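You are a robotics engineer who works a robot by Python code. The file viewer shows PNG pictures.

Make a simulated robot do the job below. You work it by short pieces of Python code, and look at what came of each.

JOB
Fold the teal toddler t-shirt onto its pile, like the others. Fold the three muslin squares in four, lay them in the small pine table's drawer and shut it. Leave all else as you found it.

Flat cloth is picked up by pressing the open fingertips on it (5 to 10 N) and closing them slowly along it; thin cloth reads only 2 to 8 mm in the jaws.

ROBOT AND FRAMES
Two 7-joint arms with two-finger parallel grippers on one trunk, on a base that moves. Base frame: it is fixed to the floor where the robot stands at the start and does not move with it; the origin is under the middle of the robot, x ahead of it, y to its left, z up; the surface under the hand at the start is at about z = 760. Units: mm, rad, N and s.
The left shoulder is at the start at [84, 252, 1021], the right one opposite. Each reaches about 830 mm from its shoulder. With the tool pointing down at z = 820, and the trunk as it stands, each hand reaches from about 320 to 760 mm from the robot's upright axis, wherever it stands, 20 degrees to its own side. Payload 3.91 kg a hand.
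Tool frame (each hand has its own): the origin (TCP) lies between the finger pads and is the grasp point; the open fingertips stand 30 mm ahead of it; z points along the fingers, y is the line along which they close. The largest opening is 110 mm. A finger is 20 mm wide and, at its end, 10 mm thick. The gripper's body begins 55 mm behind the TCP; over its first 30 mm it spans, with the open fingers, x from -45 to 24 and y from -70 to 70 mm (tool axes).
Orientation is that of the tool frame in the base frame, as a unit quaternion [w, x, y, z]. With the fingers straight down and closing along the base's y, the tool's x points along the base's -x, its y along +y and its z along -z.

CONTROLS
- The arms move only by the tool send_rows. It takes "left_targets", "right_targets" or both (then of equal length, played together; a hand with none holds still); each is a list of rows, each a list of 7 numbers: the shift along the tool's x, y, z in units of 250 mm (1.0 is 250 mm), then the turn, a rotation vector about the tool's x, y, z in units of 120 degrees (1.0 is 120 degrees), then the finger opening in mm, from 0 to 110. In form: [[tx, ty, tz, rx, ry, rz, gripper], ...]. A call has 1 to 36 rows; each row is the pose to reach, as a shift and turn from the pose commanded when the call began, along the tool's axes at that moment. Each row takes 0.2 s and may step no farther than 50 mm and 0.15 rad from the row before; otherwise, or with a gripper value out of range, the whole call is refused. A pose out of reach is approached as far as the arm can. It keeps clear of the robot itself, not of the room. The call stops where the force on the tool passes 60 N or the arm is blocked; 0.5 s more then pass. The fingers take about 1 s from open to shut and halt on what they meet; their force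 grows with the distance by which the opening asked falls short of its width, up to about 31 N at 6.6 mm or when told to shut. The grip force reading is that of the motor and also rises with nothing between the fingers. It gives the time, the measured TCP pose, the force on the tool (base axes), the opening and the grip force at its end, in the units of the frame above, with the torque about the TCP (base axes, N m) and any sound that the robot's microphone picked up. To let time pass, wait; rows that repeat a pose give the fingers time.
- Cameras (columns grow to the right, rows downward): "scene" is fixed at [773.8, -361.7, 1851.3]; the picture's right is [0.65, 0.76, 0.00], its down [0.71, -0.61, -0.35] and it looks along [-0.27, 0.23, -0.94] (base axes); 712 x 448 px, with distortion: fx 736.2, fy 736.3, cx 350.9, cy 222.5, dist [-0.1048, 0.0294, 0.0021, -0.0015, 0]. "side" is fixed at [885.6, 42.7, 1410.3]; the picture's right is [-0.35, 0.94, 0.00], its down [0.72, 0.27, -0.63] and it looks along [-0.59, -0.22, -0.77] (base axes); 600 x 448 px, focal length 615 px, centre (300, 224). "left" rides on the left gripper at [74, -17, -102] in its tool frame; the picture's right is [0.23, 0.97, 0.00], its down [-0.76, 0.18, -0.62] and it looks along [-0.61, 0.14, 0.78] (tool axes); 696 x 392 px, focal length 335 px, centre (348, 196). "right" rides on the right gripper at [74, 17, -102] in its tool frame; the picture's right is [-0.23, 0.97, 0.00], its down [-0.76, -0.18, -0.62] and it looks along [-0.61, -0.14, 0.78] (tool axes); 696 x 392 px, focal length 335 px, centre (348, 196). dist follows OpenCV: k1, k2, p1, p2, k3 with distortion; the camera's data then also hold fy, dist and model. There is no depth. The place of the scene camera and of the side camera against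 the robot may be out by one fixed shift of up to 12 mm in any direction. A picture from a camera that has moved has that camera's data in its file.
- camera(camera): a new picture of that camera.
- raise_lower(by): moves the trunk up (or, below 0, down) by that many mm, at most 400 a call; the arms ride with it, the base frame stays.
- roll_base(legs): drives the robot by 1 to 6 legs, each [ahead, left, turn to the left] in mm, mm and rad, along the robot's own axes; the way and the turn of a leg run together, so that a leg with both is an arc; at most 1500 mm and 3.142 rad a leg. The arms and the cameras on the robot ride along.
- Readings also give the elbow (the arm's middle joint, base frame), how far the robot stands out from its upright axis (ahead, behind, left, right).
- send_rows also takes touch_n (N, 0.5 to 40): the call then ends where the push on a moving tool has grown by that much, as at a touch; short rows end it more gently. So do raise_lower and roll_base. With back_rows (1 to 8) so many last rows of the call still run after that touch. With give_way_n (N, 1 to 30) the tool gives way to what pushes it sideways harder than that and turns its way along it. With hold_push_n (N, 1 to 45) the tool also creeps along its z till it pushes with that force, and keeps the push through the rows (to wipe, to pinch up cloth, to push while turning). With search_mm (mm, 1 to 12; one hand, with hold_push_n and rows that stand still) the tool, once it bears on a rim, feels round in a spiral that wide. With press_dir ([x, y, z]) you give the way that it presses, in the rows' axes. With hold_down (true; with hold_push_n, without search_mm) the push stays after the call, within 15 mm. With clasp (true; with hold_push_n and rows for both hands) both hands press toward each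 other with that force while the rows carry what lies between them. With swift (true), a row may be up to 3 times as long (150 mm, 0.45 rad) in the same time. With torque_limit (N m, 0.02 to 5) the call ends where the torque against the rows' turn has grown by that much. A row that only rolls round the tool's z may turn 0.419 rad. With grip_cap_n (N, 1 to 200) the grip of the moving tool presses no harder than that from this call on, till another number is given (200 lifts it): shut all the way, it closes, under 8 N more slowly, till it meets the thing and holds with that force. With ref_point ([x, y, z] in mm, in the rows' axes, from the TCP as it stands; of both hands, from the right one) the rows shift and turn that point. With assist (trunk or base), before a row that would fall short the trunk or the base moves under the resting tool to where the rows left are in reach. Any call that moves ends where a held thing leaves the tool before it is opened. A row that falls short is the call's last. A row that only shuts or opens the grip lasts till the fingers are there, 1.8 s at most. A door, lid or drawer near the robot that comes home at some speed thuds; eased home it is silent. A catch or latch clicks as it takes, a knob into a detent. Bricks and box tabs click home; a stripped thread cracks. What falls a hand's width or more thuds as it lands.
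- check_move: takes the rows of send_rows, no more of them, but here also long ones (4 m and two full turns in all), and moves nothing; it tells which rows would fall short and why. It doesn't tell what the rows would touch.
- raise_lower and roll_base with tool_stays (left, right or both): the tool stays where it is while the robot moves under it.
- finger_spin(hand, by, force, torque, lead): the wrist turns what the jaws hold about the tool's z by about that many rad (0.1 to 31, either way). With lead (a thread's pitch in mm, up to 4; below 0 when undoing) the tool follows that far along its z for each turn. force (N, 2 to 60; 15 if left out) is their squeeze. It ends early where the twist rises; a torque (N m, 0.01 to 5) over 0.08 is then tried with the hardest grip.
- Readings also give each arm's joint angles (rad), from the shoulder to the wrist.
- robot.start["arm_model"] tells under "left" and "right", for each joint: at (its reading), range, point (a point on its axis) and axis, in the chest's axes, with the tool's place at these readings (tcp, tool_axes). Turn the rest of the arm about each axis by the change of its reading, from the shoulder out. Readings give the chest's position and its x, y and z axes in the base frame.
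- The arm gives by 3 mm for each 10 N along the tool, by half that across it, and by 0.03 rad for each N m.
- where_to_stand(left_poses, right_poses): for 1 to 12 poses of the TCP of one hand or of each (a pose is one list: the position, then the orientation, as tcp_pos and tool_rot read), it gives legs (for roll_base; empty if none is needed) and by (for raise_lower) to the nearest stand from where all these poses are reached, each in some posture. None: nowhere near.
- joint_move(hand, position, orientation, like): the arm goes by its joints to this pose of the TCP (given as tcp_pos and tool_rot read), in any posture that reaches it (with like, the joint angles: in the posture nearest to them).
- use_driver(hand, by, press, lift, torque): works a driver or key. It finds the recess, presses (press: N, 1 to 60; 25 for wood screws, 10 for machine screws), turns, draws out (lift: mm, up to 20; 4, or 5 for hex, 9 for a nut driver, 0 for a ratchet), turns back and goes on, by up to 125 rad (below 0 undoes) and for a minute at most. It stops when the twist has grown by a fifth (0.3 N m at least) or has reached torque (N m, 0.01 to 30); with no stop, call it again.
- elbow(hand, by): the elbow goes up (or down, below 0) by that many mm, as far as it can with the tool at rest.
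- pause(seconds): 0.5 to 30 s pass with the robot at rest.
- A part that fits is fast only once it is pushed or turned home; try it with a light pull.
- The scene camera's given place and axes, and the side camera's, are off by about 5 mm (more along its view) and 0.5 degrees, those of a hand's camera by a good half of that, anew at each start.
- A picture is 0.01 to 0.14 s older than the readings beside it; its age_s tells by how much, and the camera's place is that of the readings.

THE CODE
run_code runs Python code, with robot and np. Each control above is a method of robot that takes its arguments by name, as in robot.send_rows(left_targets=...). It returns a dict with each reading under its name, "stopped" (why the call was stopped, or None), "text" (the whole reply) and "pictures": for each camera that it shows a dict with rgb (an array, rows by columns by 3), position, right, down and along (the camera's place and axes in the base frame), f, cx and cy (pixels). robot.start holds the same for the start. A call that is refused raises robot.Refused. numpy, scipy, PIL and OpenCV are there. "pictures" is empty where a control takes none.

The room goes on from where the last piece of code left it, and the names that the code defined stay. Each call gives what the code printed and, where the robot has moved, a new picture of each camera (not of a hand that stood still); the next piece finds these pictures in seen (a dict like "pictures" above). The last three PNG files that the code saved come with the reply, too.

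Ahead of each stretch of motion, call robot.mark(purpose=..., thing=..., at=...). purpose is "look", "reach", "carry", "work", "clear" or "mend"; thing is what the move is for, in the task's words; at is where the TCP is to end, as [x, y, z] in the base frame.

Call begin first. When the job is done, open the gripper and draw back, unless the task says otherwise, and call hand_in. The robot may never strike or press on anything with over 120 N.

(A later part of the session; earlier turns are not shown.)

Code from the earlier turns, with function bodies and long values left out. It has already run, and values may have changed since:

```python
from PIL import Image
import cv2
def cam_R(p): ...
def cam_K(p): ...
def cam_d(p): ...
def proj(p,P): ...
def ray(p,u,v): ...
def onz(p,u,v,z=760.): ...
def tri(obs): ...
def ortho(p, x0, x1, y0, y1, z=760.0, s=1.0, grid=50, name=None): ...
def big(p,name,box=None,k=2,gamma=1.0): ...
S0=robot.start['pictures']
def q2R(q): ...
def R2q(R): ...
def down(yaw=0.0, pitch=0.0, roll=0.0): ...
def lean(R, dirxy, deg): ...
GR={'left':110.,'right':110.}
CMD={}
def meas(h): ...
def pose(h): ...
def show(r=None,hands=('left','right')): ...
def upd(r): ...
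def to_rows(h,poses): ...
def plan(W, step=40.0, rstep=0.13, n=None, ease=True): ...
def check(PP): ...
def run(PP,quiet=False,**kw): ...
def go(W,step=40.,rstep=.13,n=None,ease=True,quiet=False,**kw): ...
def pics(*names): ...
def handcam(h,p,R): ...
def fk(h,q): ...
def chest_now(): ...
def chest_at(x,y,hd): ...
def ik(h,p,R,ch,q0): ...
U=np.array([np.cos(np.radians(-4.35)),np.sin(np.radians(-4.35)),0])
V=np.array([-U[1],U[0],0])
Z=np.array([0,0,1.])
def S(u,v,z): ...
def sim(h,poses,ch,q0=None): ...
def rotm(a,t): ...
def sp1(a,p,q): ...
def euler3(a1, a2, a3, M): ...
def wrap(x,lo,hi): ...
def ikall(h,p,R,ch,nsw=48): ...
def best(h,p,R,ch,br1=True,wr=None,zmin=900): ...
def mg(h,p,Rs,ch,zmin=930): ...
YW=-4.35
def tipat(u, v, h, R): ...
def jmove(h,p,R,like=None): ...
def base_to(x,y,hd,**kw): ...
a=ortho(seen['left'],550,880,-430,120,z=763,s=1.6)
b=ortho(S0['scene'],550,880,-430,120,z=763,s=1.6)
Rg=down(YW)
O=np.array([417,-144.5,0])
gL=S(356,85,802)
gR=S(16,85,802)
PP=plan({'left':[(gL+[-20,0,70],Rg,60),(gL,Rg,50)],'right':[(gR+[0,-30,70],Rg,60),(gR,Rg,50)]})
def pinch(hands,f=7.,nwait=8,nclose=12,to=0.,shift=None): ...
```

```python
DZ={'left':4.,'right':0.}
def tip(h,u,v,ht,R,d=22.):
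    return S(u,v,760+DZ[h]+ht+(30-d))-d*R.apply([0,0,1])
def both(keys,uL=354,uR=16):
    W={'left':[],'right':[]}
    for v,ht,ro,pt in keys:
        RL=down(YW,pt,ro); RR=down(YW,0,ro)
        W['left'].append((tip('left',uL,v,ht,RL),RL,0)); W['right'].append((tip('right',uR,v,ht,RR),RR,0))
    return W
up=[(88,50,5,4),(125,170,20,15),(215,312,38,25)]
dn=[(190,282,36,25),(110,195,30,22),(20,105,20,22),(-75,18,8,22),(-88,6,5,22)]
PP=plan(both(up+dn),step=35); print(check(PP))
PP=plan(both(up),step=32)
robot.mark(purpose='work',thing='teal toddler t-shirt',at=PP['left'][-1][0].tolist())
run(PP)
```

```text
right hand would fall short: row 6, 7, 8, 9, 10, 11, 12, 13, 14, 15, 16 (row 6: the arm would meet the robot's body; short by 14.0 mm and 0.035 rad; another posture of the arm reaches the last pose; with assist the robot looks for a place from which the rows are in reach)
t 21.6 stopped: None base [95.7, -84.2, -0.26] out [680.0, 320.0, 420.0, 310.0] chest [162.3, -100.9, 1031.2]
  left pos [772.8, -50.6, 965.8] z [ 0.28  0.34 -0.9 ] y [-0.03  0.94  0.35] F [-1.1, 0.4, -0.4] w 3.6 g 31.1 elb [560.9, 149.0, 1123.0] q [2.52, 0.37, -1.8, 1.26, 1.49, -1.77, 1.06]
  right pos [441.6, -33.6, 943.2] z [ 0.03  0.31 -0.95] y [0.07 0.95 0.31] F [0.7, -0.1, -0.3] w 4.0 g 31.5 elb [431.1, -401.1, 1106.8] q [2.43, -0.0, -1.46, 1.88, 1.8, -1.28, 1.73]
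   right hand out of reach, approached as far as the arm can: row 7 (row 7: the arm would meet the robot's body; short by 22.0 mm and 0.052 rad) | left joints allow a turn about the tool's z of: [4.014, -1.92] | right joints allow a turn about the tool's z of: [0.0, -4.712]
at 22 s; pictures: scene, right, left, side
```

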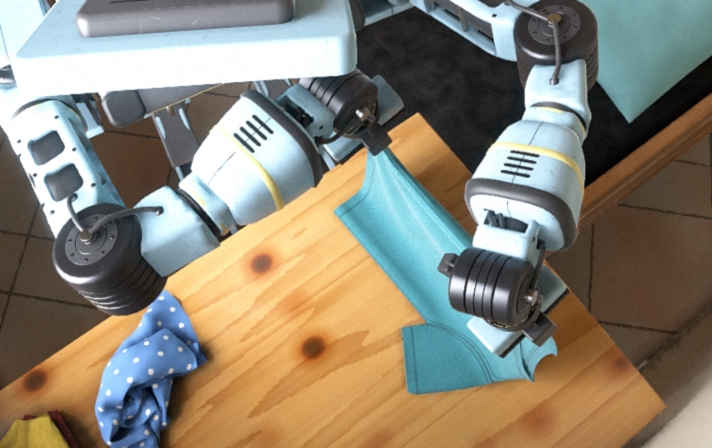

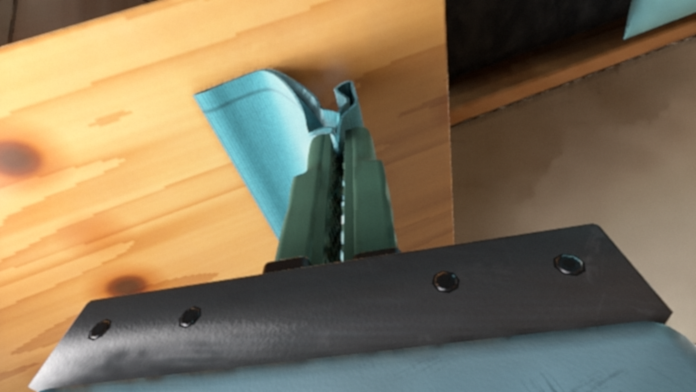

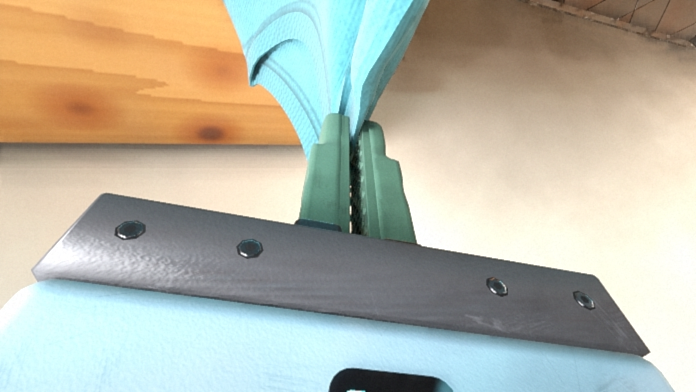

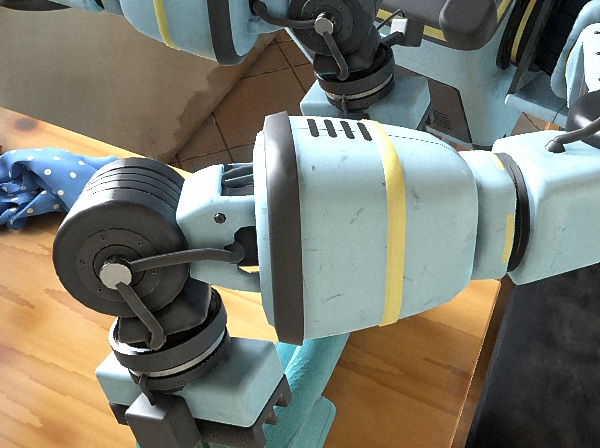

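```python
big(seen['right'],'a.png',box=(180,40,440,200),k=5)
def both2(keys):
    W={'left':[],'right':[]}
    for du,v,ht,ro,pt,pr in keys:
        RL=down(YW,pt,ro); RR=down(YW,pr,ro)
        W['left'].append((tip('left',354+du,v,ht,RL),RL,0)); W['right'].append((tip('right',16+du,v,ht,RR),RR,0))
    return W
for du,pr in [(30,-10),(50,0),(50,-10),(70,0),(20,-20)]:
    up=[(du*.6,145,210,24,20,pr*.7),(du,215,312,38,30,pr)]
    dn=[(du,190,282,36,30,pr),(du,110,195,30,28,pr),(du,20,105,20,28,pr),(du,-75,18,8,30,pr),(du,-88,6,5,30,pr)]
    print(du,pr,check(plan(both2(up+dn),step=35)))
```

```text
30 -10 right hand would fall short: row 1, 2, 3, 4, 5, 6, 7, 8, 9 (row 1: the arm would meet the robot's body; short by 16.0 mm and 0.035 rad; another posture of the arm reaches the last pose; with assist the robot looks for a place from which the rows are in reach)
50 0 right hand would fall short: row 4, 5, 6, 7, 8 (row 4: the arm would meet the robot's body; short by 14.0 mm and 0.017 rad; another posture of the arm reaches the last pose; with assist the robot looks for a place from which the rows are in reach)
50 -10 right hand would fall short: row 6 (row 6: the arm would meet the robot's body; short by 25.0 mm and 0.07 rad; another posture of the arm reaches the last pose; with assist the robot looks for a place from which the rows are in reach)
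70 0 right hand would fall short: row 6, 7 (row 6: the arm would meet the robot's body; short by 32.0 mm and 0.07 rad; another posture of the arm reaches the last pose; with assist the robot looks for a place from which the rows are in reach)
20 -20 right hand would fall short: row 6, 7 (row 6: the arm would meet the robot's body; short by 19.0 mm and 0.035 rad; another posture of the arm reaches the last pose; with assist the robot looks for a place from which the rows are in reach)
at 23 s; pictures: scene, side, a.png
```

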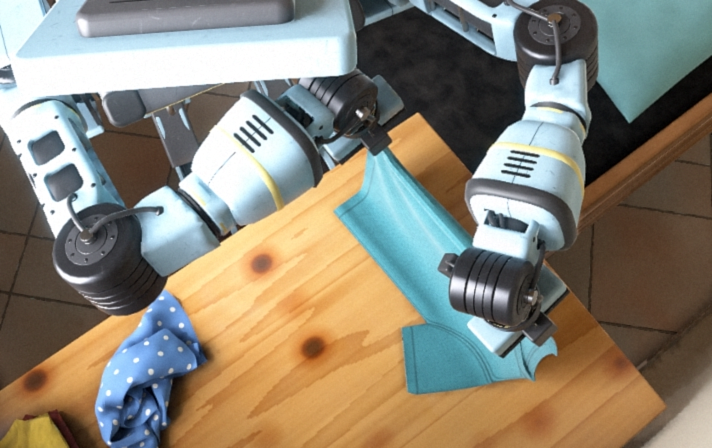

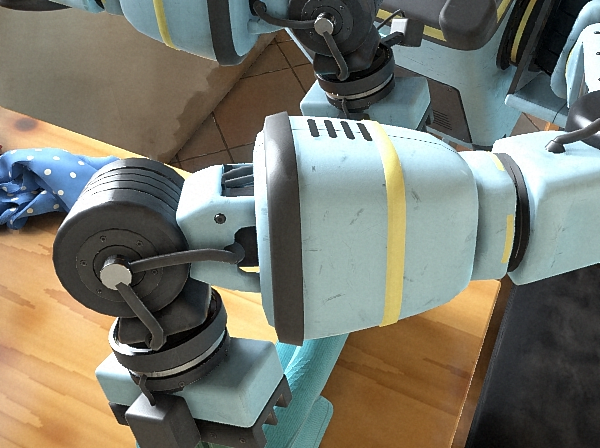

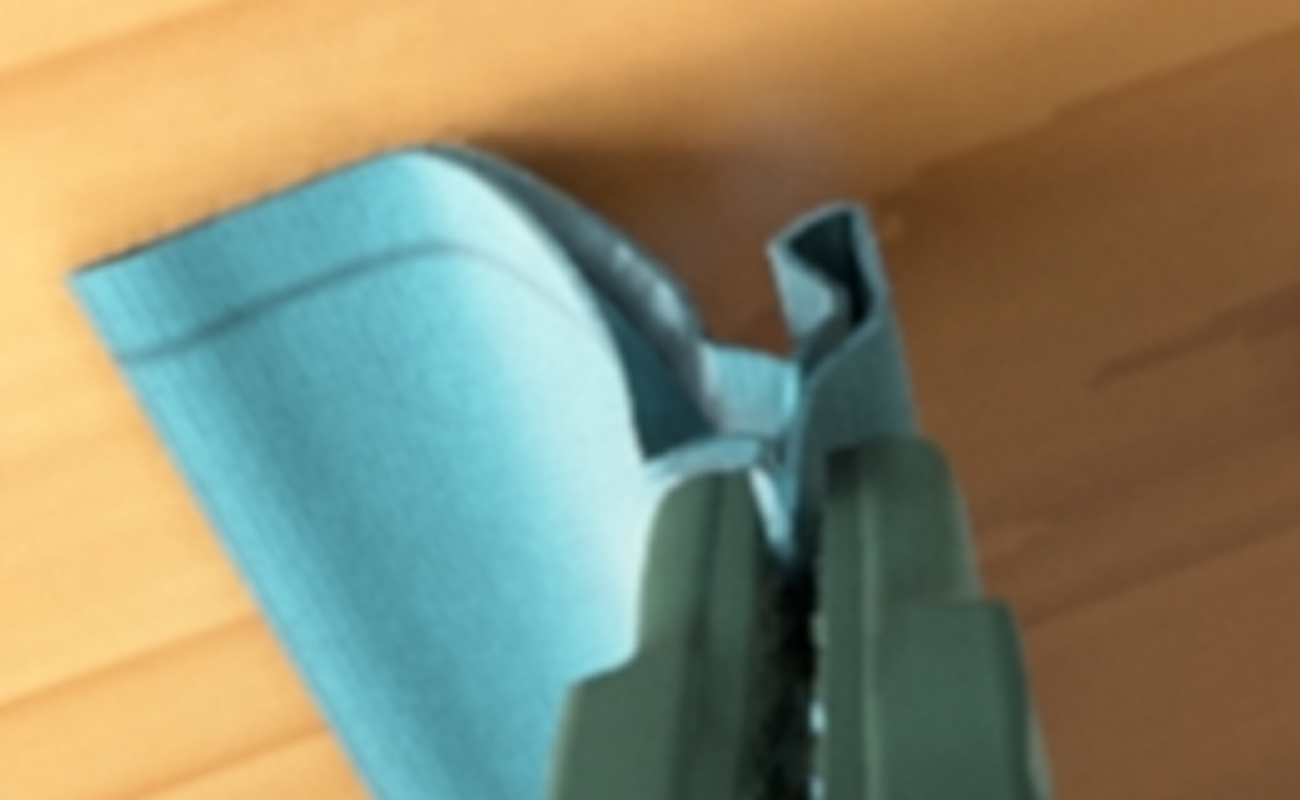

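```python
def both3(keys):
    W={'left':[],'right':[]}
    for du,v,ht,ro,pt,pr,rr in keys:
        RL=down(YW,pt,ro); RR=down(YW,pr,rr)
        W['left'].append((tip('left',354+du,v,ht,RL),RL,0)); W['right'].append((tip('right',16+du,v,ht,RR),RR,0))
    return W
for du,pr,rr in [(50,0,60),(50,-10,60),(60,-10,55),(40,-15,65),(70,-10,45)]:
    up=[(du*.8,145,200,24,22,pr*.8,rr*.6),(du,215,308,38,32,pr,rr)]
    dn=[(du,190,280,36,32,pr,rr*.95),(du*.8,110,195,30,28,pr,rr*.7),(du*.6,20,105,20,28,pr*.5,25),(du*.5,-75,18,8,30,0,10),(du*.5,-88,6,5,30,0,8)]
    print(du,pr,rr,check(plan(both3(up+dn),step=35)))
```

```text
50 0 60 every row is in reach
50 -10 60 every row is in reach
60 -10 55 every row is in reach
40 -15 65 every row is in reach
70 -10 45 every row is in reach
at 23 s; pictures: scene, side
```

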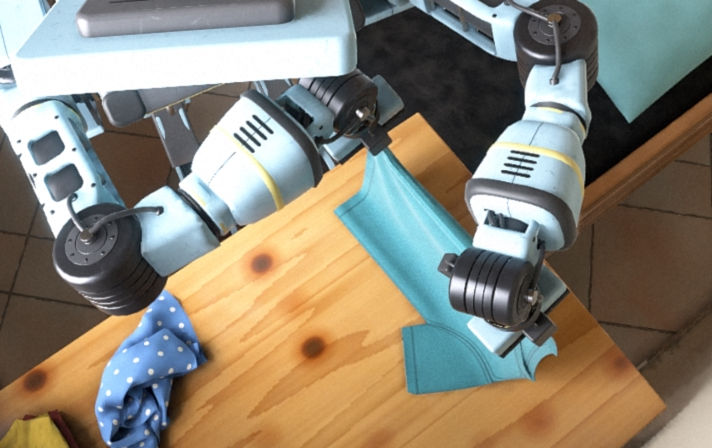

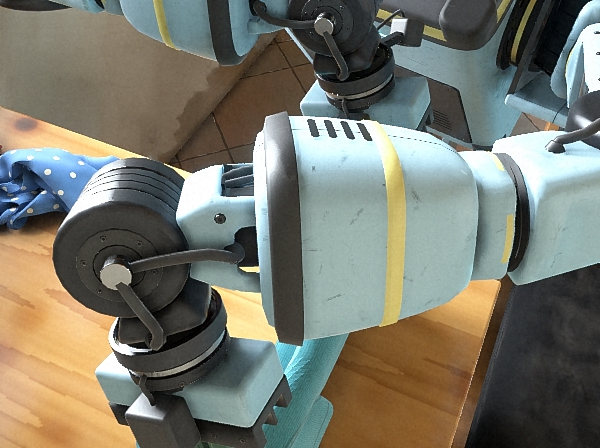

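```python
def safe(PP,**kw):
    c=check(PP)
    if 'every row is in reach' not in c:
        print('NOT RUN:',c); return None
    return run(PP,**kw)
du,pr,rr=48,-5,58
up=[(du*.8,145,200,24,22,pr*.8,rr*.6),(du,215,310,38,32,pr,rr)]
dn=[(du,190,280,36,32,pr,rr*.95),(du,110,195,30,30,pr,rr*.7),(du-3,20,105,20,30,pr*.5,25),(du-6,-75,18,8,32,0,10),(du-6,-88,6,5,32,0,8)]
print(check(plan(both3(up+dn),step=35)))
PP=plan(both3(up),step=28)
robot.mark(purpose='work',thing='teal toddler t-shirt',at=PP['left'][-1][0].tolist())
safe(PP)
```

```text
every row is in reach
t 25.0 stopped: None base [95.7, -84.2, -0.26] out [700.0, 320.0, 410.0, 310.0] chest [162.3, -100.9, 1031.4]
  left pos [824.0, 26.5, 1096.2] z [ 0.46  0.58 -0.67] y [-0.26  0.81  0.52] F [-2.0, 0.7, -0.3] w 3.6 g 31.2 elb [536.0, 148.1, 1180.1] q [2.73, 0.34, -1.94, 1.1, 1.27, -1.83, 0.9]
  right pos [497.1, 46.5, 1089.6] z [ 0.02  0.85 -0.53] y [0.12 0.52 0.85] F [1.7, -0.3, -0.2] w 3.8 g 30.6 elb [440.1, -395.2, 1072.0] q [2.3, -0.04, -1.17, 1.65, 1.81, -0.93, 1.6]
   left joints allow a turn about the tool's z of: [3.84, -2.094] | right joints allow a turn about the tool's z of: [1.92, -4.538]
at 25 s; pictures: scene, right, left, side
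```

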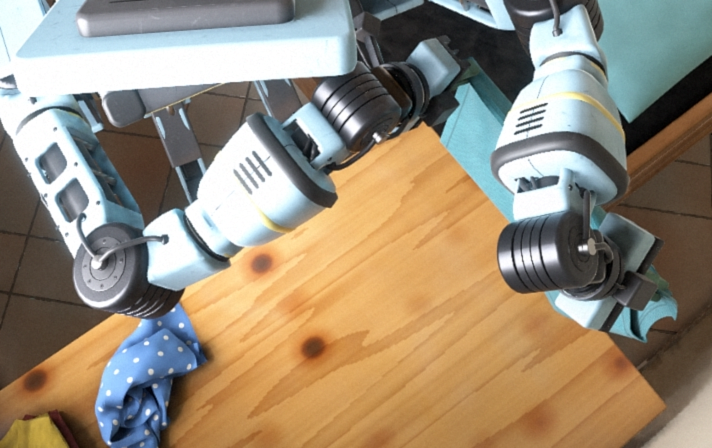

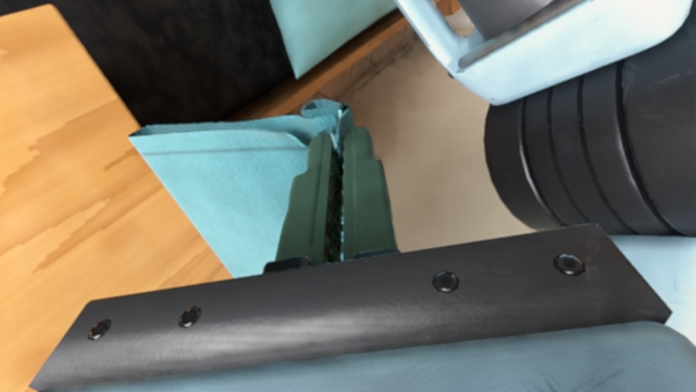

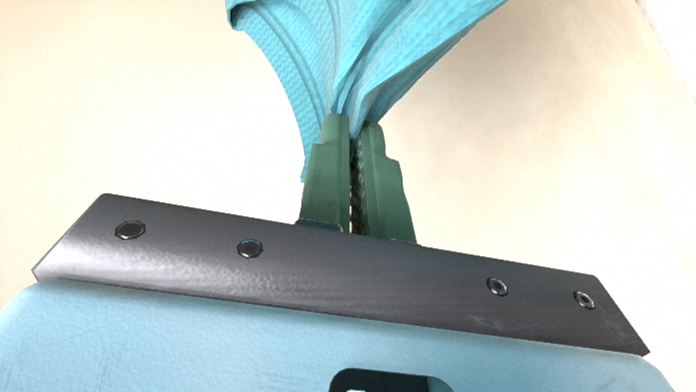

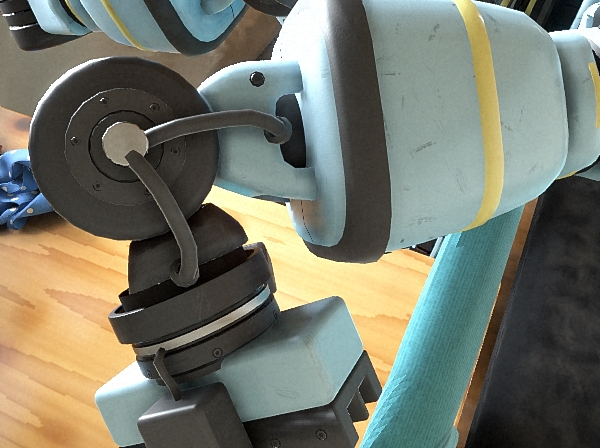

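```python
PP=plan(both3(dn),step=26)
robot.mark(purpose='work',thing='teal toddler t-shirt',at=PP['left'][-1][0].tolist())
safe(PP)
```

```text
t 30.6 stopped: None base [95.7, -84.1, -0.259] out [740.0, 320.0, 310.0, 450.0] chest [161.6, -100.2, 1031.4]
  left pos [792.4, -262.7, 798.8] z [ 0.54  0.04 -0.84] y [0.03 1.   0.07] F [-0.8, 2.5, 6.4] w 3.6 g 31.2 elb [544.1, -5.0, 1012.1] q [2.18, -0.1, -1.84, 0.82, 1.18, -1.23, 1.26]
  right pos [467.2, -239.4, 796.0] z [ 0.01  0.14 -0.99] y [0.08 0.99 0.14] F [0.3, 0.4, 1.7] w 3.8 g 31.2 elb [372.2, -559.1, 1017.0] q [2.18, 0.51, -1.69, 2.13, 1.53, -1.33, 1.43]
   left joints allow a turn about the tool's z of: [4.189, -1.745] | right joints allow a turn about the tool's z of: [1.571, -4.363]
at 31 s; pictures: scene, right, left, side
```

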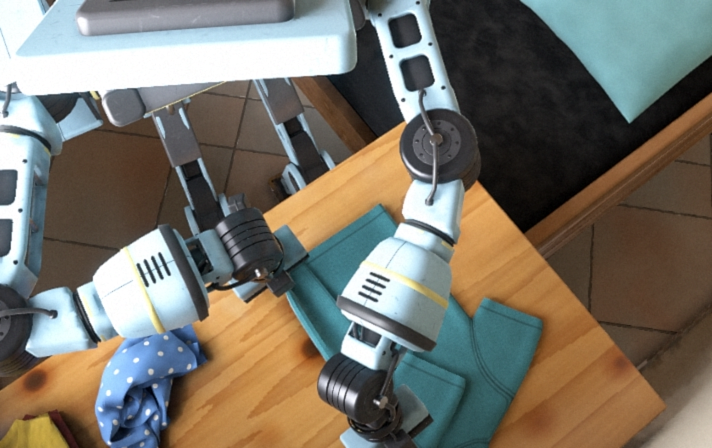

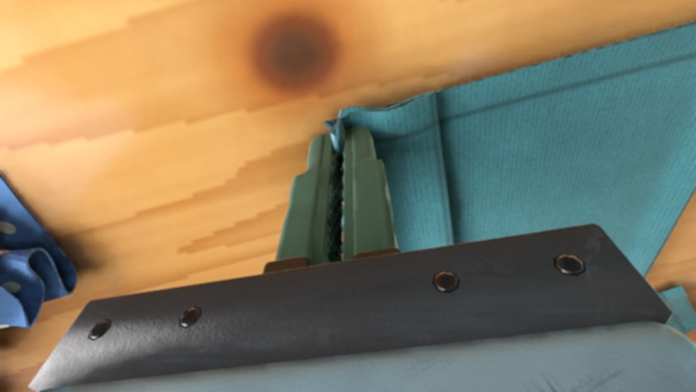

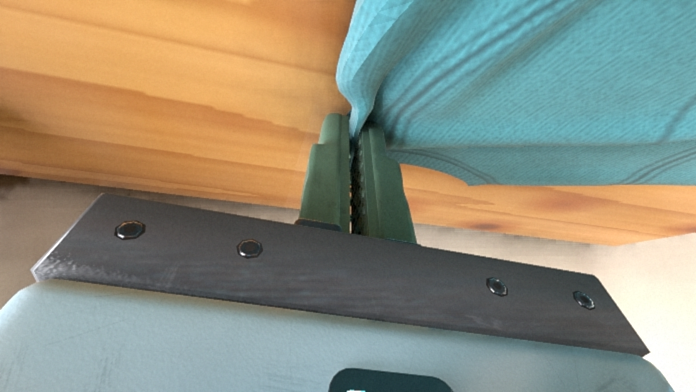

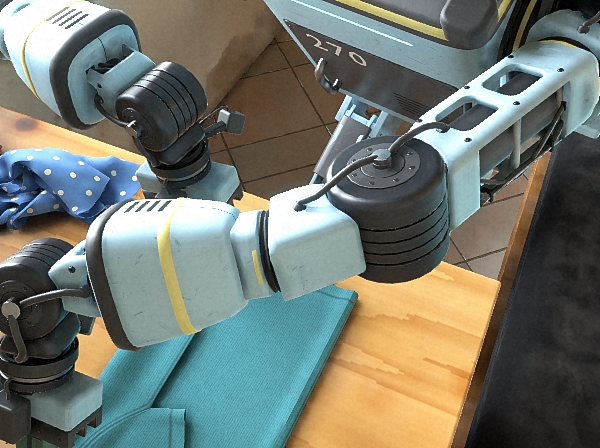

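```python
def orthoS(p,u0,u1,v0,v1,z=763,s=1.6,grid=50,name=None,gamma=1):
    # top view in the shirt/table frame (up = +u, left = +v)
    q=dict(p); M=np.stack([U,V,Z]); q['position']=M@(p['position']-O)
    for k in('right','down','along'): q[k]=M@p[k]
    im=ortho(q,u0,u1,v0,v1,z,s,grid)
    if gamma!=1: im=(255*(im/255.)**gamma).astype(np.uint8)
    if name: Image.fromarray(im).save(name)
    return im
def toS(P): d=np.asarray(P,float)-O; return np.array([d@U,d@V,P[2]])
orthoS(seen['scene'],-60,520,-300,300,name='a.png')
```

```text
at 31 s; pictures: a.png
```

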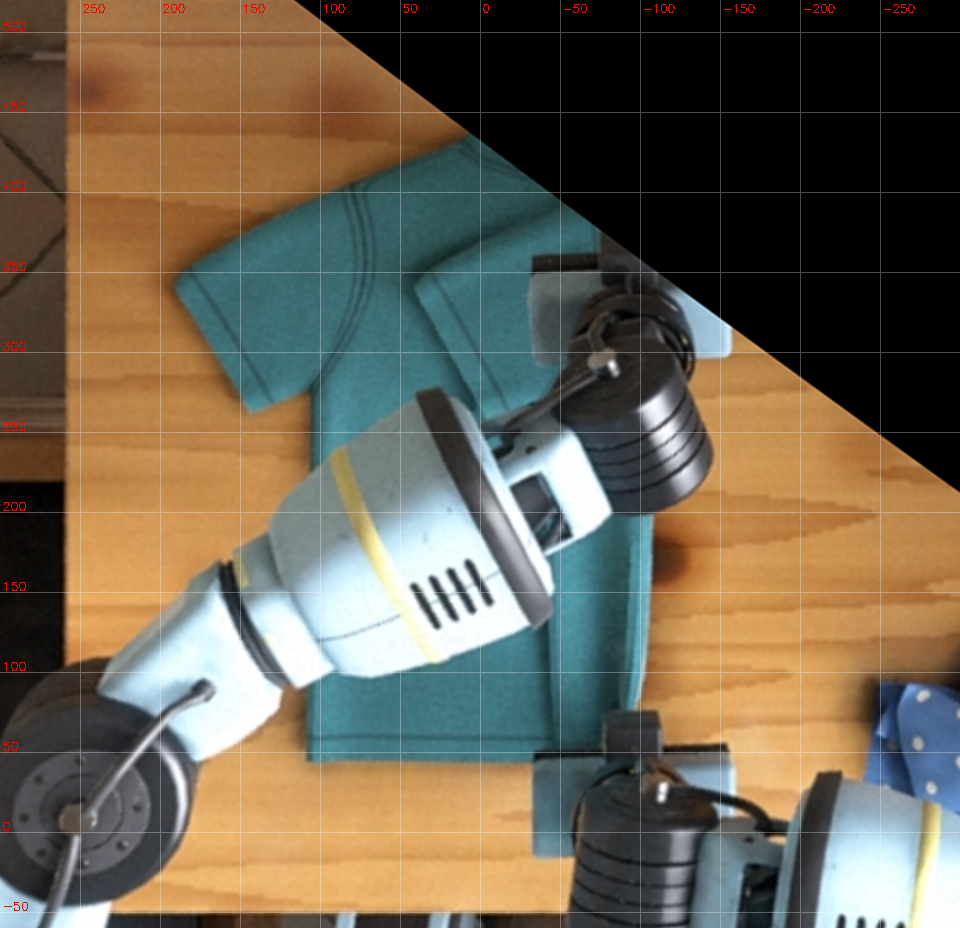

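```python
pL,RL=meas('left'); pR,RR=meas('right'); CMD.clear()
W={'left':[(pL+[0,0,3]-8*V,RL,20),(pL+[0,0,8]-16*V,RL,36),(pL+[-15,0,55]-16*V,RL,36),(S(322,60,880),down(YW,15),36),(S(322,172,850),down(YW-0,0),36)],
   'right':[(pR+[0,0,2]-8*V,RR,20),(pR+[0,0,7]-16*V,RR,36),(pR+[0,0,55]-16*V,RR,36),(S(60,20,870),down(YW),36),(S(60,97,850),down(YW),36)]}
P1_=plan({h:W[h][:2] for h in W},n=4,ease=False)
robot.mark(purpose='clear',thing='teal toddler t-shirt',at=W['left'][2][0].tolist())
safe(P1_,quiet=True)
robot.mark(purpose='reach',thing='teal toddler t-shirt',at=W['left'][-1][0].tolist())
safe(plan({h:W[h][2:] for h in W},step=38))
Q=pics('scene','left','right','side')
Image.fromarray(np.hstack([orthoS(Q['scene'],0,500,-180,260,s=1.5),orthoS(Q['side'],0,500,-180,260,s=1.5)])).save('a.png')
Image.fromarray(np.hstack([orthoS(Q['left'],230,450,20,260,s=3,grid=25),orthoS(Q['right'],0,220,-60,180,s=3,grid=25)])).save('b.png')
```

```text
t 34.5 stopped: None base [95.7, -84.2, -0.26] out [660.0, 320.0, 500.0, 320.0] chest [162.0, -100.9, 1031.3]
  left pos [750.1, 2.0, 847.6] z [-0. -0. -1.] y [ 0.08  1.   -0.  ] F [-0.3, 0.0, -0.3] w 36.3 g 0.1 elb [559.1, 244.0, 1045.0] q [2.28, 0.67, -1.68, 1.42, 1.66, -1.54, 0.92]
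  right pos [484.3, -52.0, 848.6] z [-0.   -0.01 -1.  ] y [ 0.08  1.   -0.01] F [0.0, 0.0, 0.0] w 35.9 g 0.0 elb [443.9, -355.0, 1066.9] q [2.33, -0.15, -1.64, 1.66, 1.71, -1.47, 1.61]
   left joints allow a turn about the tool's z of: [3.84, -2.094] | right joints allow a turn about the tool's z of: [1.396, -4.538]
at 34 s; pictures: scene, right, left, side, a.png, b.png
```

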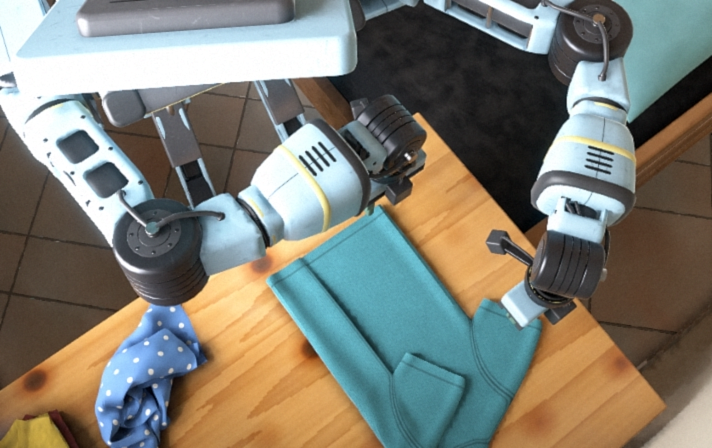

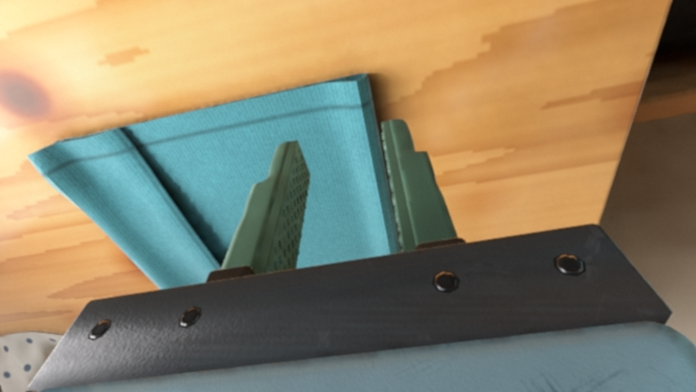

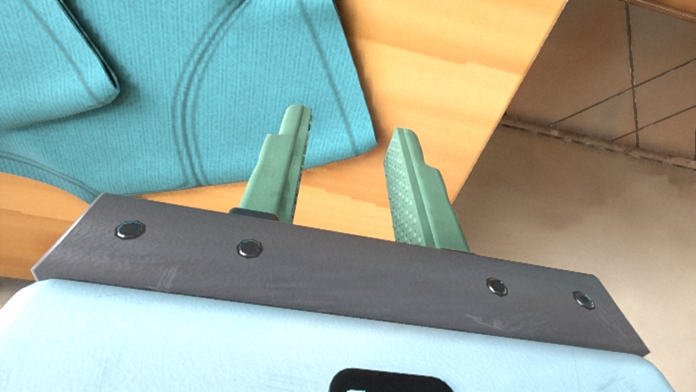

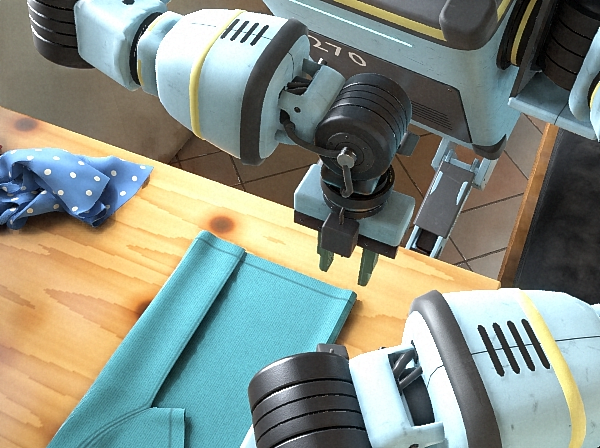

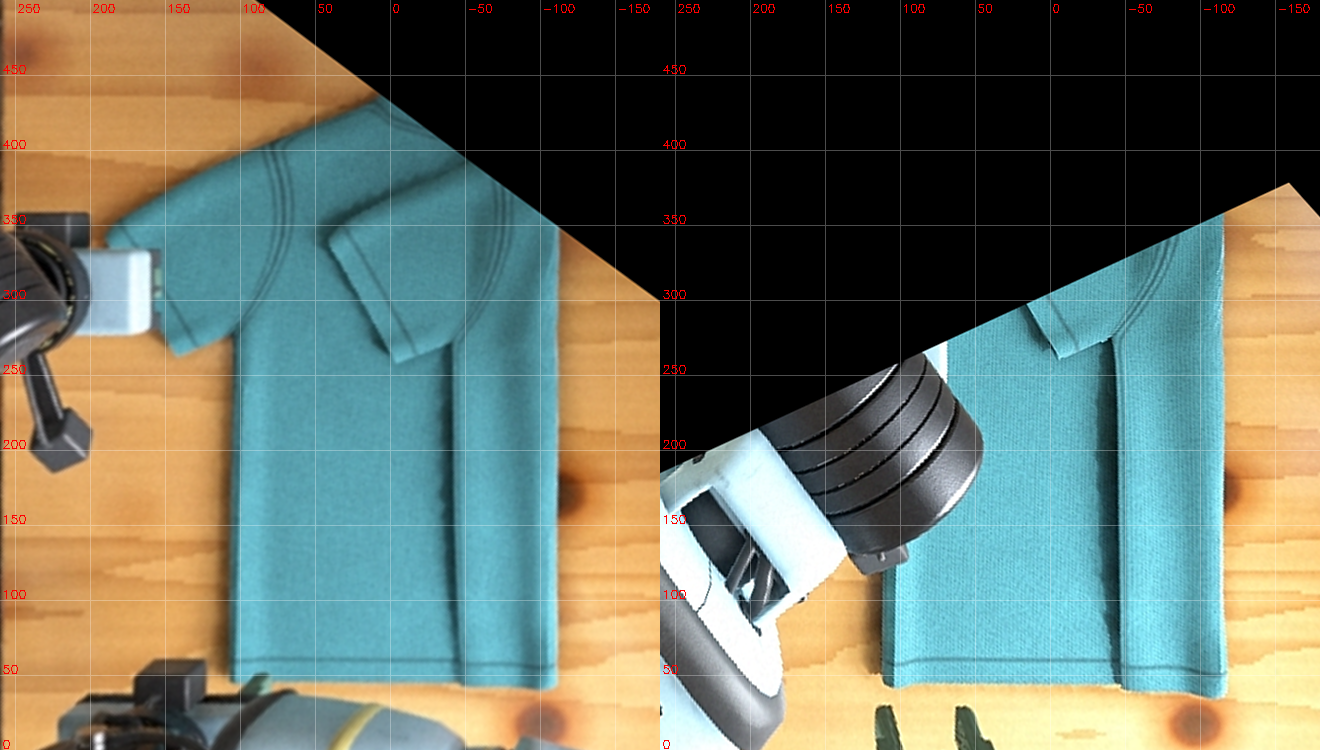

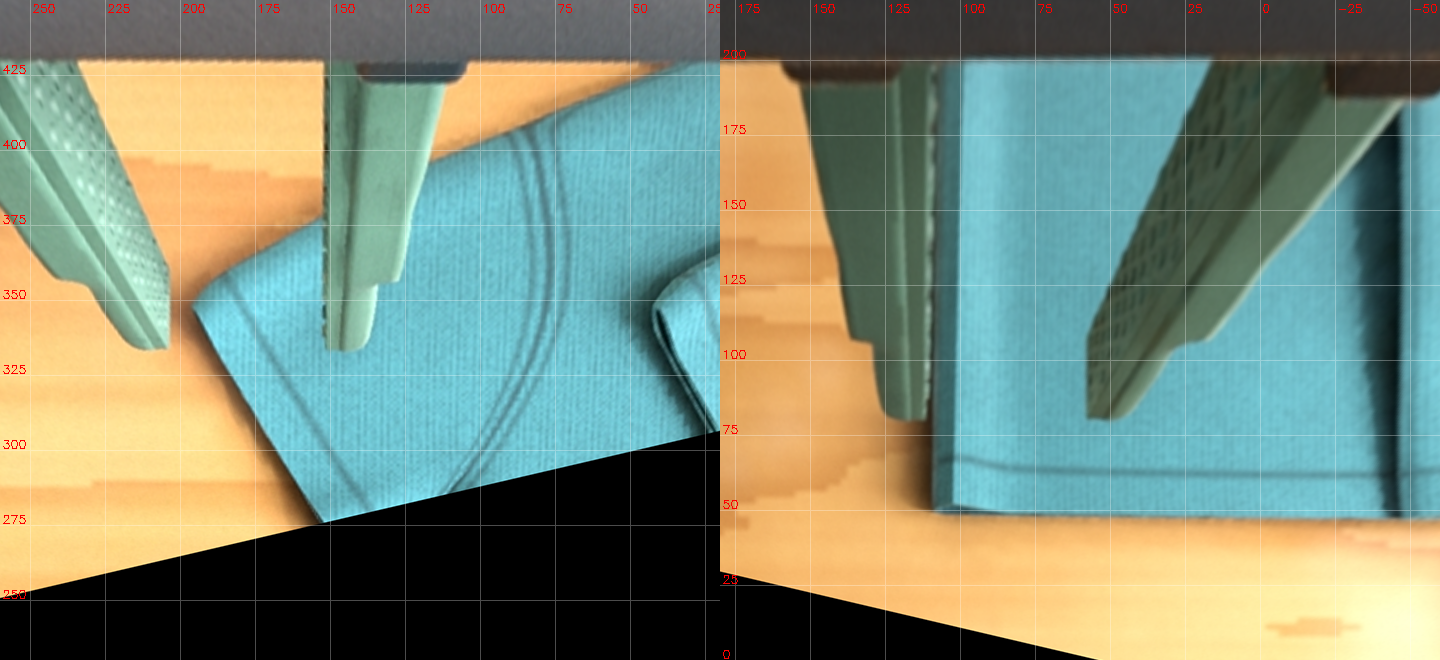

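```python
gL=S(344,180,803); gR=S(63,97,799)
robot.mark(purpose='reach',thing='teal toddler t-shirt',at=gL.tolist())
safe(plan({'left':[(gL,Rg,38)],'right':[(gR,Rg,38)]},step=25),quiet=True)
pinch(['left','right'],f=6,nwait=5,nclose=10,shift={'left':-16,'right':-16})
Q=pics('left','right')
Image.fromarray(np.hstack([cv2.resize(Q[h]['rgb'][40:220,220:480],None,fx=3,fy=3,interpolation=cv2.INTER_CUBIC) for h in Q])).save('a.png')
```

```text
t 39.2 stopped: None base [95.7, -84.2, -0.26] out [680.0, 320.0, 480.0, 310.0] chest [161.3, -100.7, 1031.3]
  left pos [771.7, -6.8, 794.8] z [-0. -0. -1.] y [ 0.07  1.   -0.  ] F [-0.4, 2.0, 6.7] w 2.7 g 26.6 elb [566.8, 220.0, 1016.0] q [2.17, 0.6, -1.68, 1.27, 1.61, -1.47, 0.86]
  right pos [486.0, -67.7, 789.5] z [ 0. -0. -1.] y [ 0.07  1.   -0.  ] F [-0.7, 0.7, 6.8] w 3.2 g 30.9 elb [446.1, -368.9, 1031.9] q [2.23, -0.11, -1.74, 1.69, 1.6, -1.4, 1.61]
   left joints allow a turn about the tool's z of: [3.84, -2.094] | right joints allow a turn about the tool's z of: [1.396, -4.538]
at 40 s; pictures: scene, right, left, side, a.png
```

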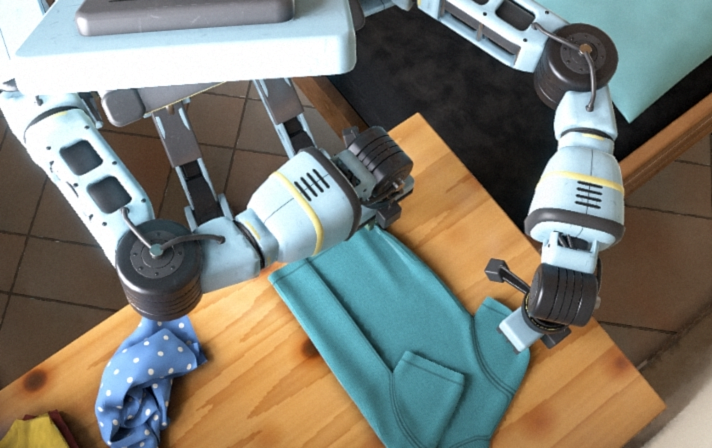

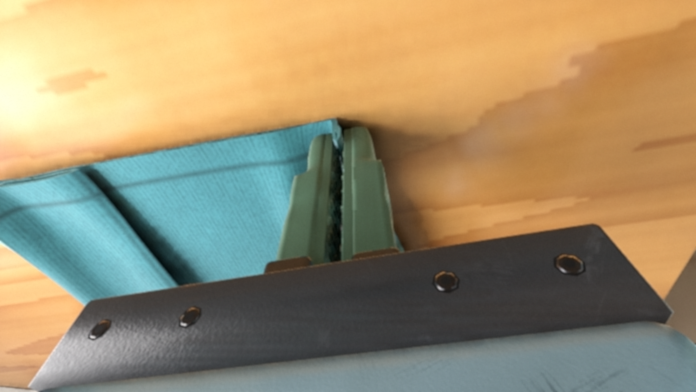

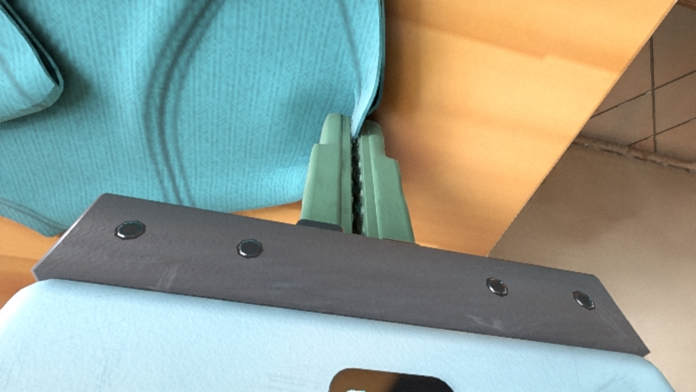

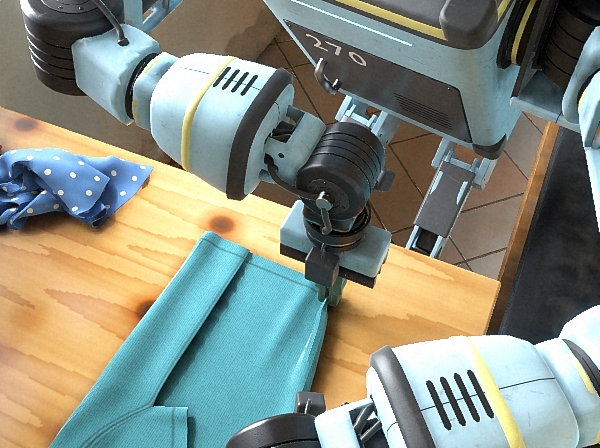

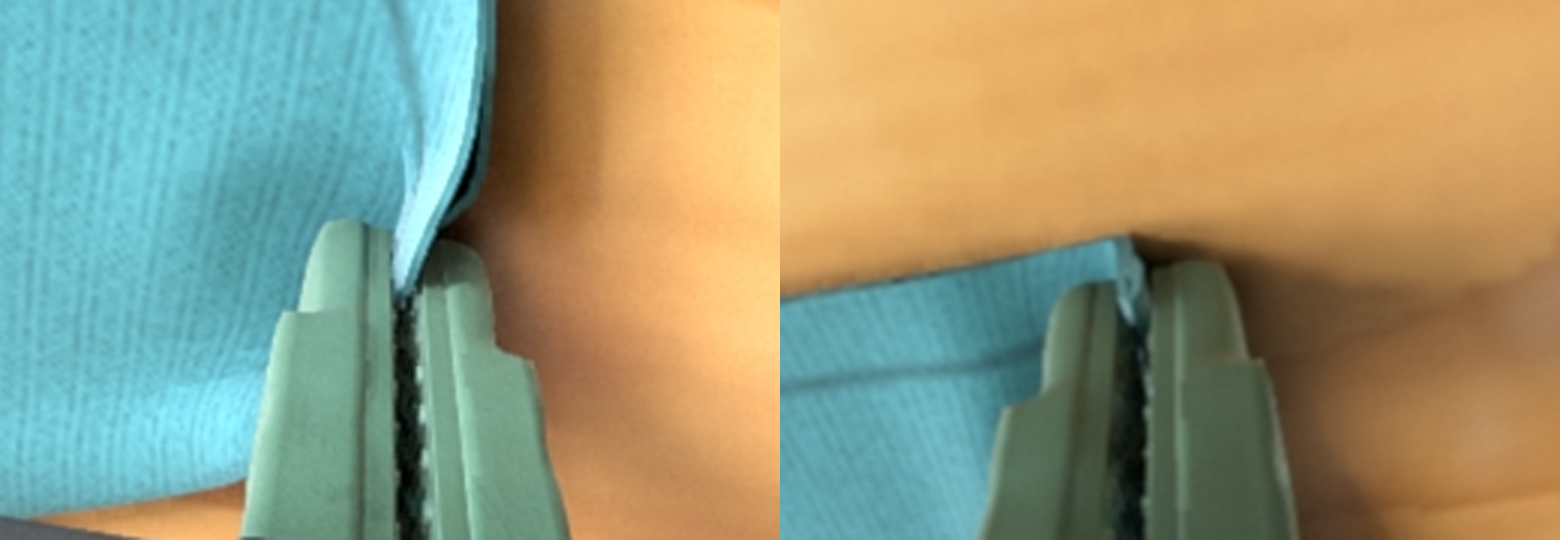

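```python
W={'left':[],'right':[]}
for th in (25,60,95,130,160,180):
    a=np.radians(th); f=th/180
    RL=down(YW,22*f,25*f); RR=down(YW,0,35*f)
    vL=48+115*np.cos(a)-6*np.sin(a); hL=88*np.sin(a)+17*f
    vR=46+34*np.cos(a)-4*np.sin(a); hR=30*np.sin(a)+13*f
    W['left'].append((tip('left',345,vL,hL,RL,30),RL,0)); W['right'].append((tip('right',63,vR,hR,RR,30),RR,0))
PP=plan(W,step=22)
robot.mark(purpose='work',thing='teal toddler t-shirt',at=PP['left'][-1][0].tolist())
if safe(PP):
    Q=pics('scene','left','right','side')
    Image.fromarray(np.hstack([orthoS(Q['scene'],0,500,-180,260,s=1.5),orthoS(Q['side'],0,500,-180,260,s=1.5)])).save('a.png')
```

```text
NOT RUN: left hand would fall short: row 17, 18 (row 17: the arm would meet the robot's body; short by 19.0 mm and 0.035 rad; no clear posture reaches the last pose from here; it does with the base 0.0 mm ahead and -100.0 to the left; it does with the tool turned by [-0.157, -0.157, -0.14] rad about the base axes; with assist the robot looks for a place from which the rows are in reach)
at 40 s; pictures: scene, side
```

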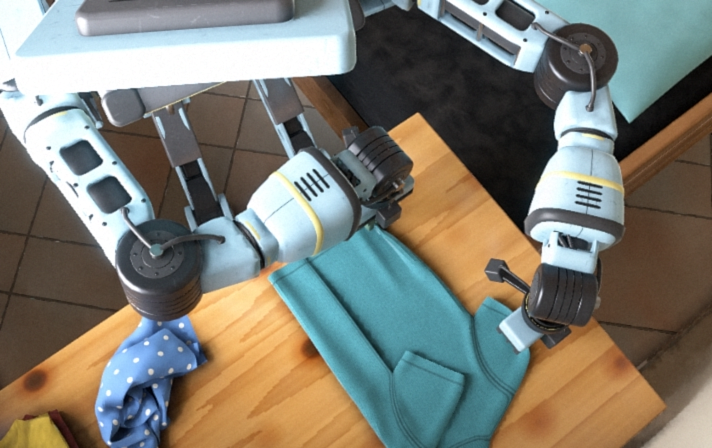

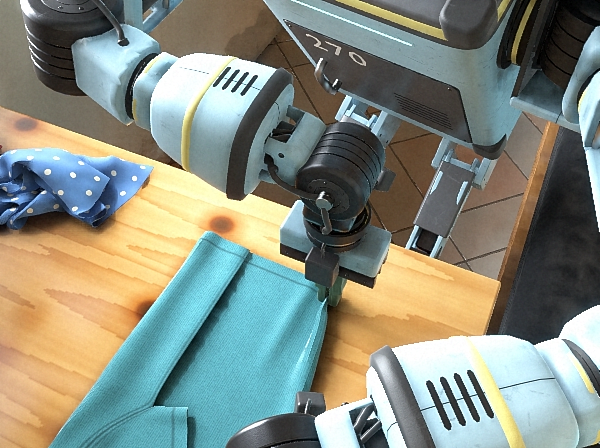

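```python
W={'left':[],'right':[]}
for th in (25,60,95,130,160,180):
    a=np.radians(th); f=th/180
    RL=down(YW,15*f,10*f); RR=down(YW,0,35*f)
    vL=48+115*np.cos(a)-6*np.sin(a); hL=88*np.sin(a)+17*f
    vR=46+34*np.cos(a)-4*np.sin(a); hR=30*np.sin(a)+13*f
    W['left'].append((tip('left',345,vL,hL,RL,30),RL,0)); W['right'].append((tip('right',63,vR,hR,RR,30),RR,0))
PP=plan(W,step=22)
robot.mark(purpose='work',thing='teal toddler t-shirt',at=PP['left'][-1][0].tolist())
if safe(PP):
    Q=pics('scene','left','right','side')
    Image.fromarray(np.hstack([orthoS(Q['scene'],0,500,-180,260,s=1.5),orthoS(Q['side'],0,500,-180,260,s=1.5)])).save('a.png')
```

```text
t 43.5 stopped: None base [95.7, -84.2, -0.26] out [700.0, 320.0, 310.0, 450.0] chest [162.1, -100.8, 1031.0]
  left pos [747.2, -243.0, 805.4] z [ 0.27  0.16 -0.95] y [0.03 0.99 0.17] F [-0.4, 0.1, 0.5] w 2.6 g 26.6 elb [544.9, -6.0, 1018.9] q [2.19, -0.1, -1.75, 0.8, 1.4, -1.49, 1.13]
  right pos [479.1, -156.0, 795.3] z [ 0.05  0.57 -0.82] y [0.06 0.82 0.57] F [0.3, 0.0, 0.5] w 3.2 g 31.0 elb [369.0, -555.8, 963.9] q [2.0, 0.5, -1.6, 2.09, 1.48, -0.94, 1.37]
   left joints allow a turn about the tool's z of: [4.014, -1.92] | right joints allow a turn about the tool's z of: [1.571, -4.363]
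at 43 s; pictures: scene, right, left, side, a.png
```

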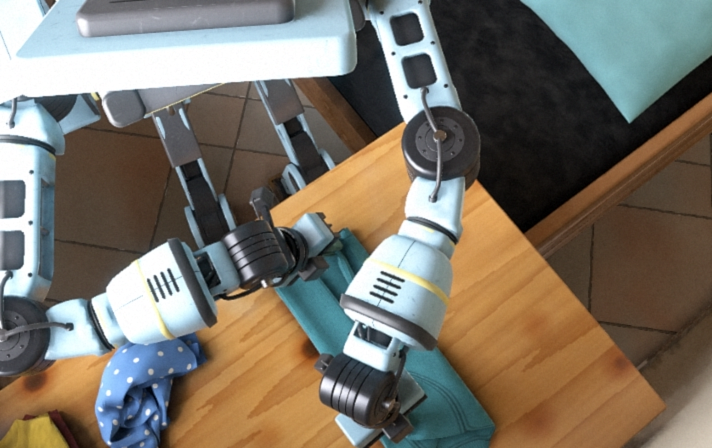

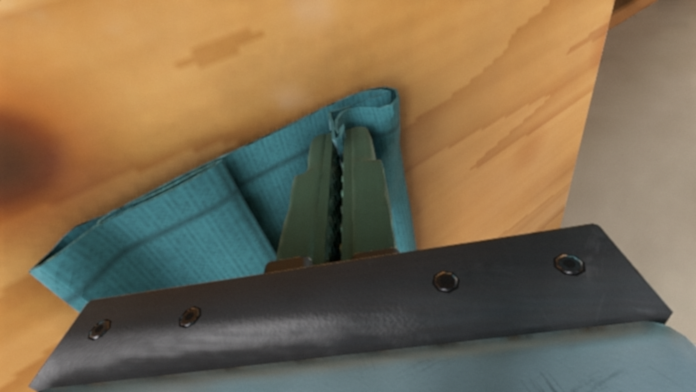

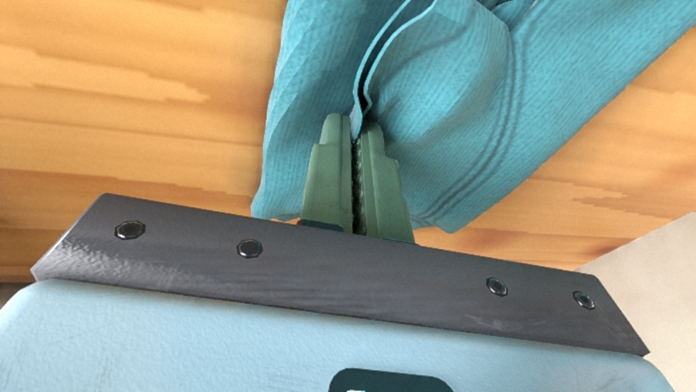

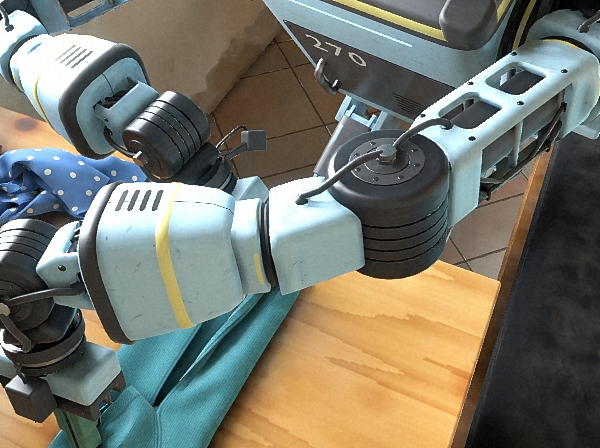

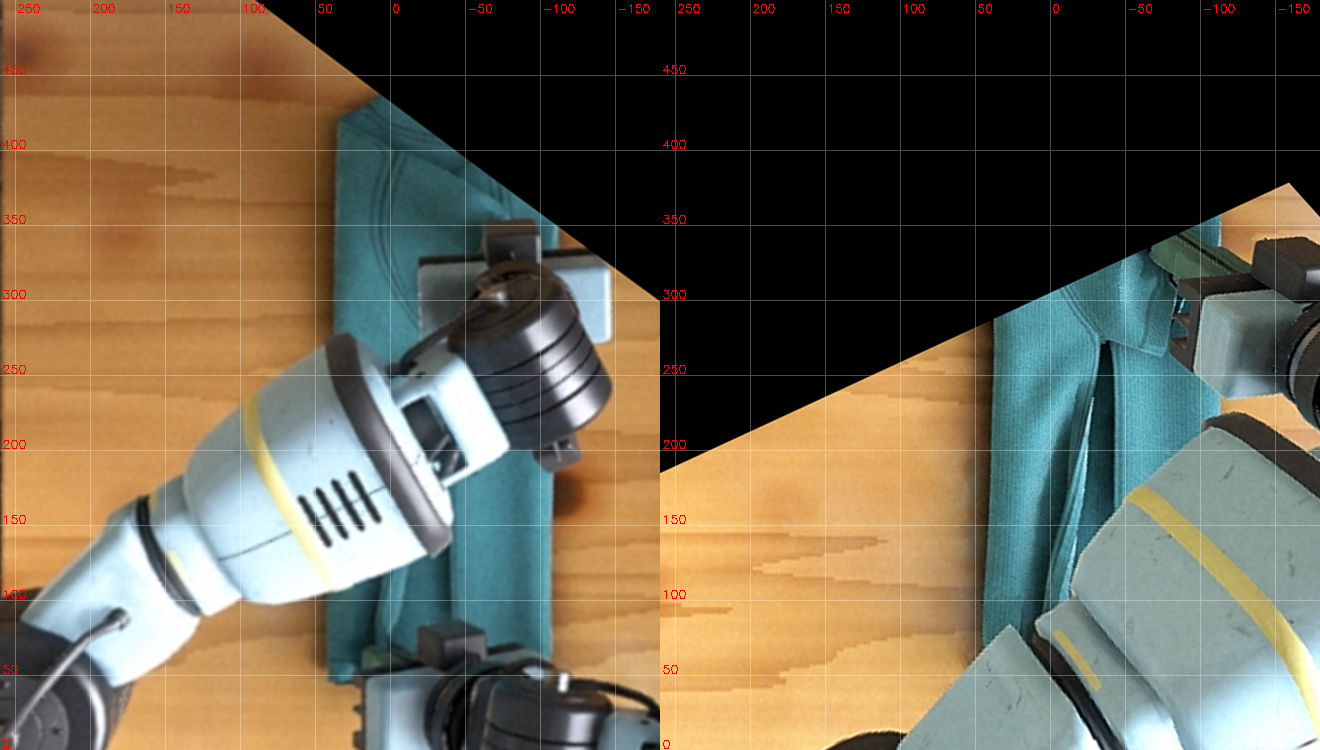

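```python
pL,RL=pose('left'); pR,RR=pose('right')
robot.mark(purpose='work',thing='teal toddler t-shirt',at=(pL+16*V).tolist())
safe(plan({'left':[(pL+10*V+[0,0,8],RL,0),(pL+17*V,RL,0)],'right':[(pR+5*V+[0,0,3],RR,0),(pR+8*V,RR,0)]},n=4,ease=False),quiet=True)
pL,RL=pose('left'); pR,RR=pose('right')
yL=RL.apply([0,1,0]); yR=RR.apply([0,1,0])
robot.mark(purpose='clear',thing='teal toddler t-shirt',at=S(330,20,900).tolist())
safe(plan({'left':[(pL-8*V+[0,0,2],RL,20),(pL-16*V+[0,0,7],RL,40)],'right':[(pR-7*V+[0,0,3],RR,16),(pR-16*V+[0,0,11],RR,32)]},n=4,ease=False),quiet=True)
pL,RL=pose('left'); pR,RR=pose('right')
safe(plan({'left':[(pL+[0,0,45],RL,40),(S(330,25,905),down(YW,5),45)],'right':[(pR-12*V+[0,0,45],down(YW,0,25),36),(S(45,-95,905),down(YW),45)]},step=35))
Q=pics('scene','left','right','side')
Image.fromarray(np.hstack([orthoS(Q[c],0,500,-180,120,s=1.6) for c in Q])).save('a.png')
```

```text
t 47.8 stopped: None base [95.7, -84.2, -0.26] out [690.0, 320.0, 380.0, 430.0] chest [161.9, -100.7, 1032.2]
  left pos [749.6, -144.9, 905.2] z [ 0.09 -0.01 -1.  ] y [ 0.08  1.   -0.  ] F [-0.1, 0.1, -0.4] w 45.6 g 0.0 elb [573.1, 118.8, 1067.0] q [2.32, 0.29, -1.59, 1.14, 1.62, -1.6, 1.03]
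  right pos [454.3, -243.7, 902.5] z [ 0.  0. -1.] y [0.08 1.   0.  ] F [0.3, 0.1, 0.1] w 45.2 g 0.1 elb [374.9, -543.3, 1094.0] q [2.41, 0.46, -1.58, 2.13, 1.8, -1.54, 1.48]
   left joints allow a turn about the tool's z of: [4.014, -1.92] | right joints allow a turn about the tool's z of: [1.745, -4.538]
at 48 s; pictures: scene, right, left, side, a.png
```

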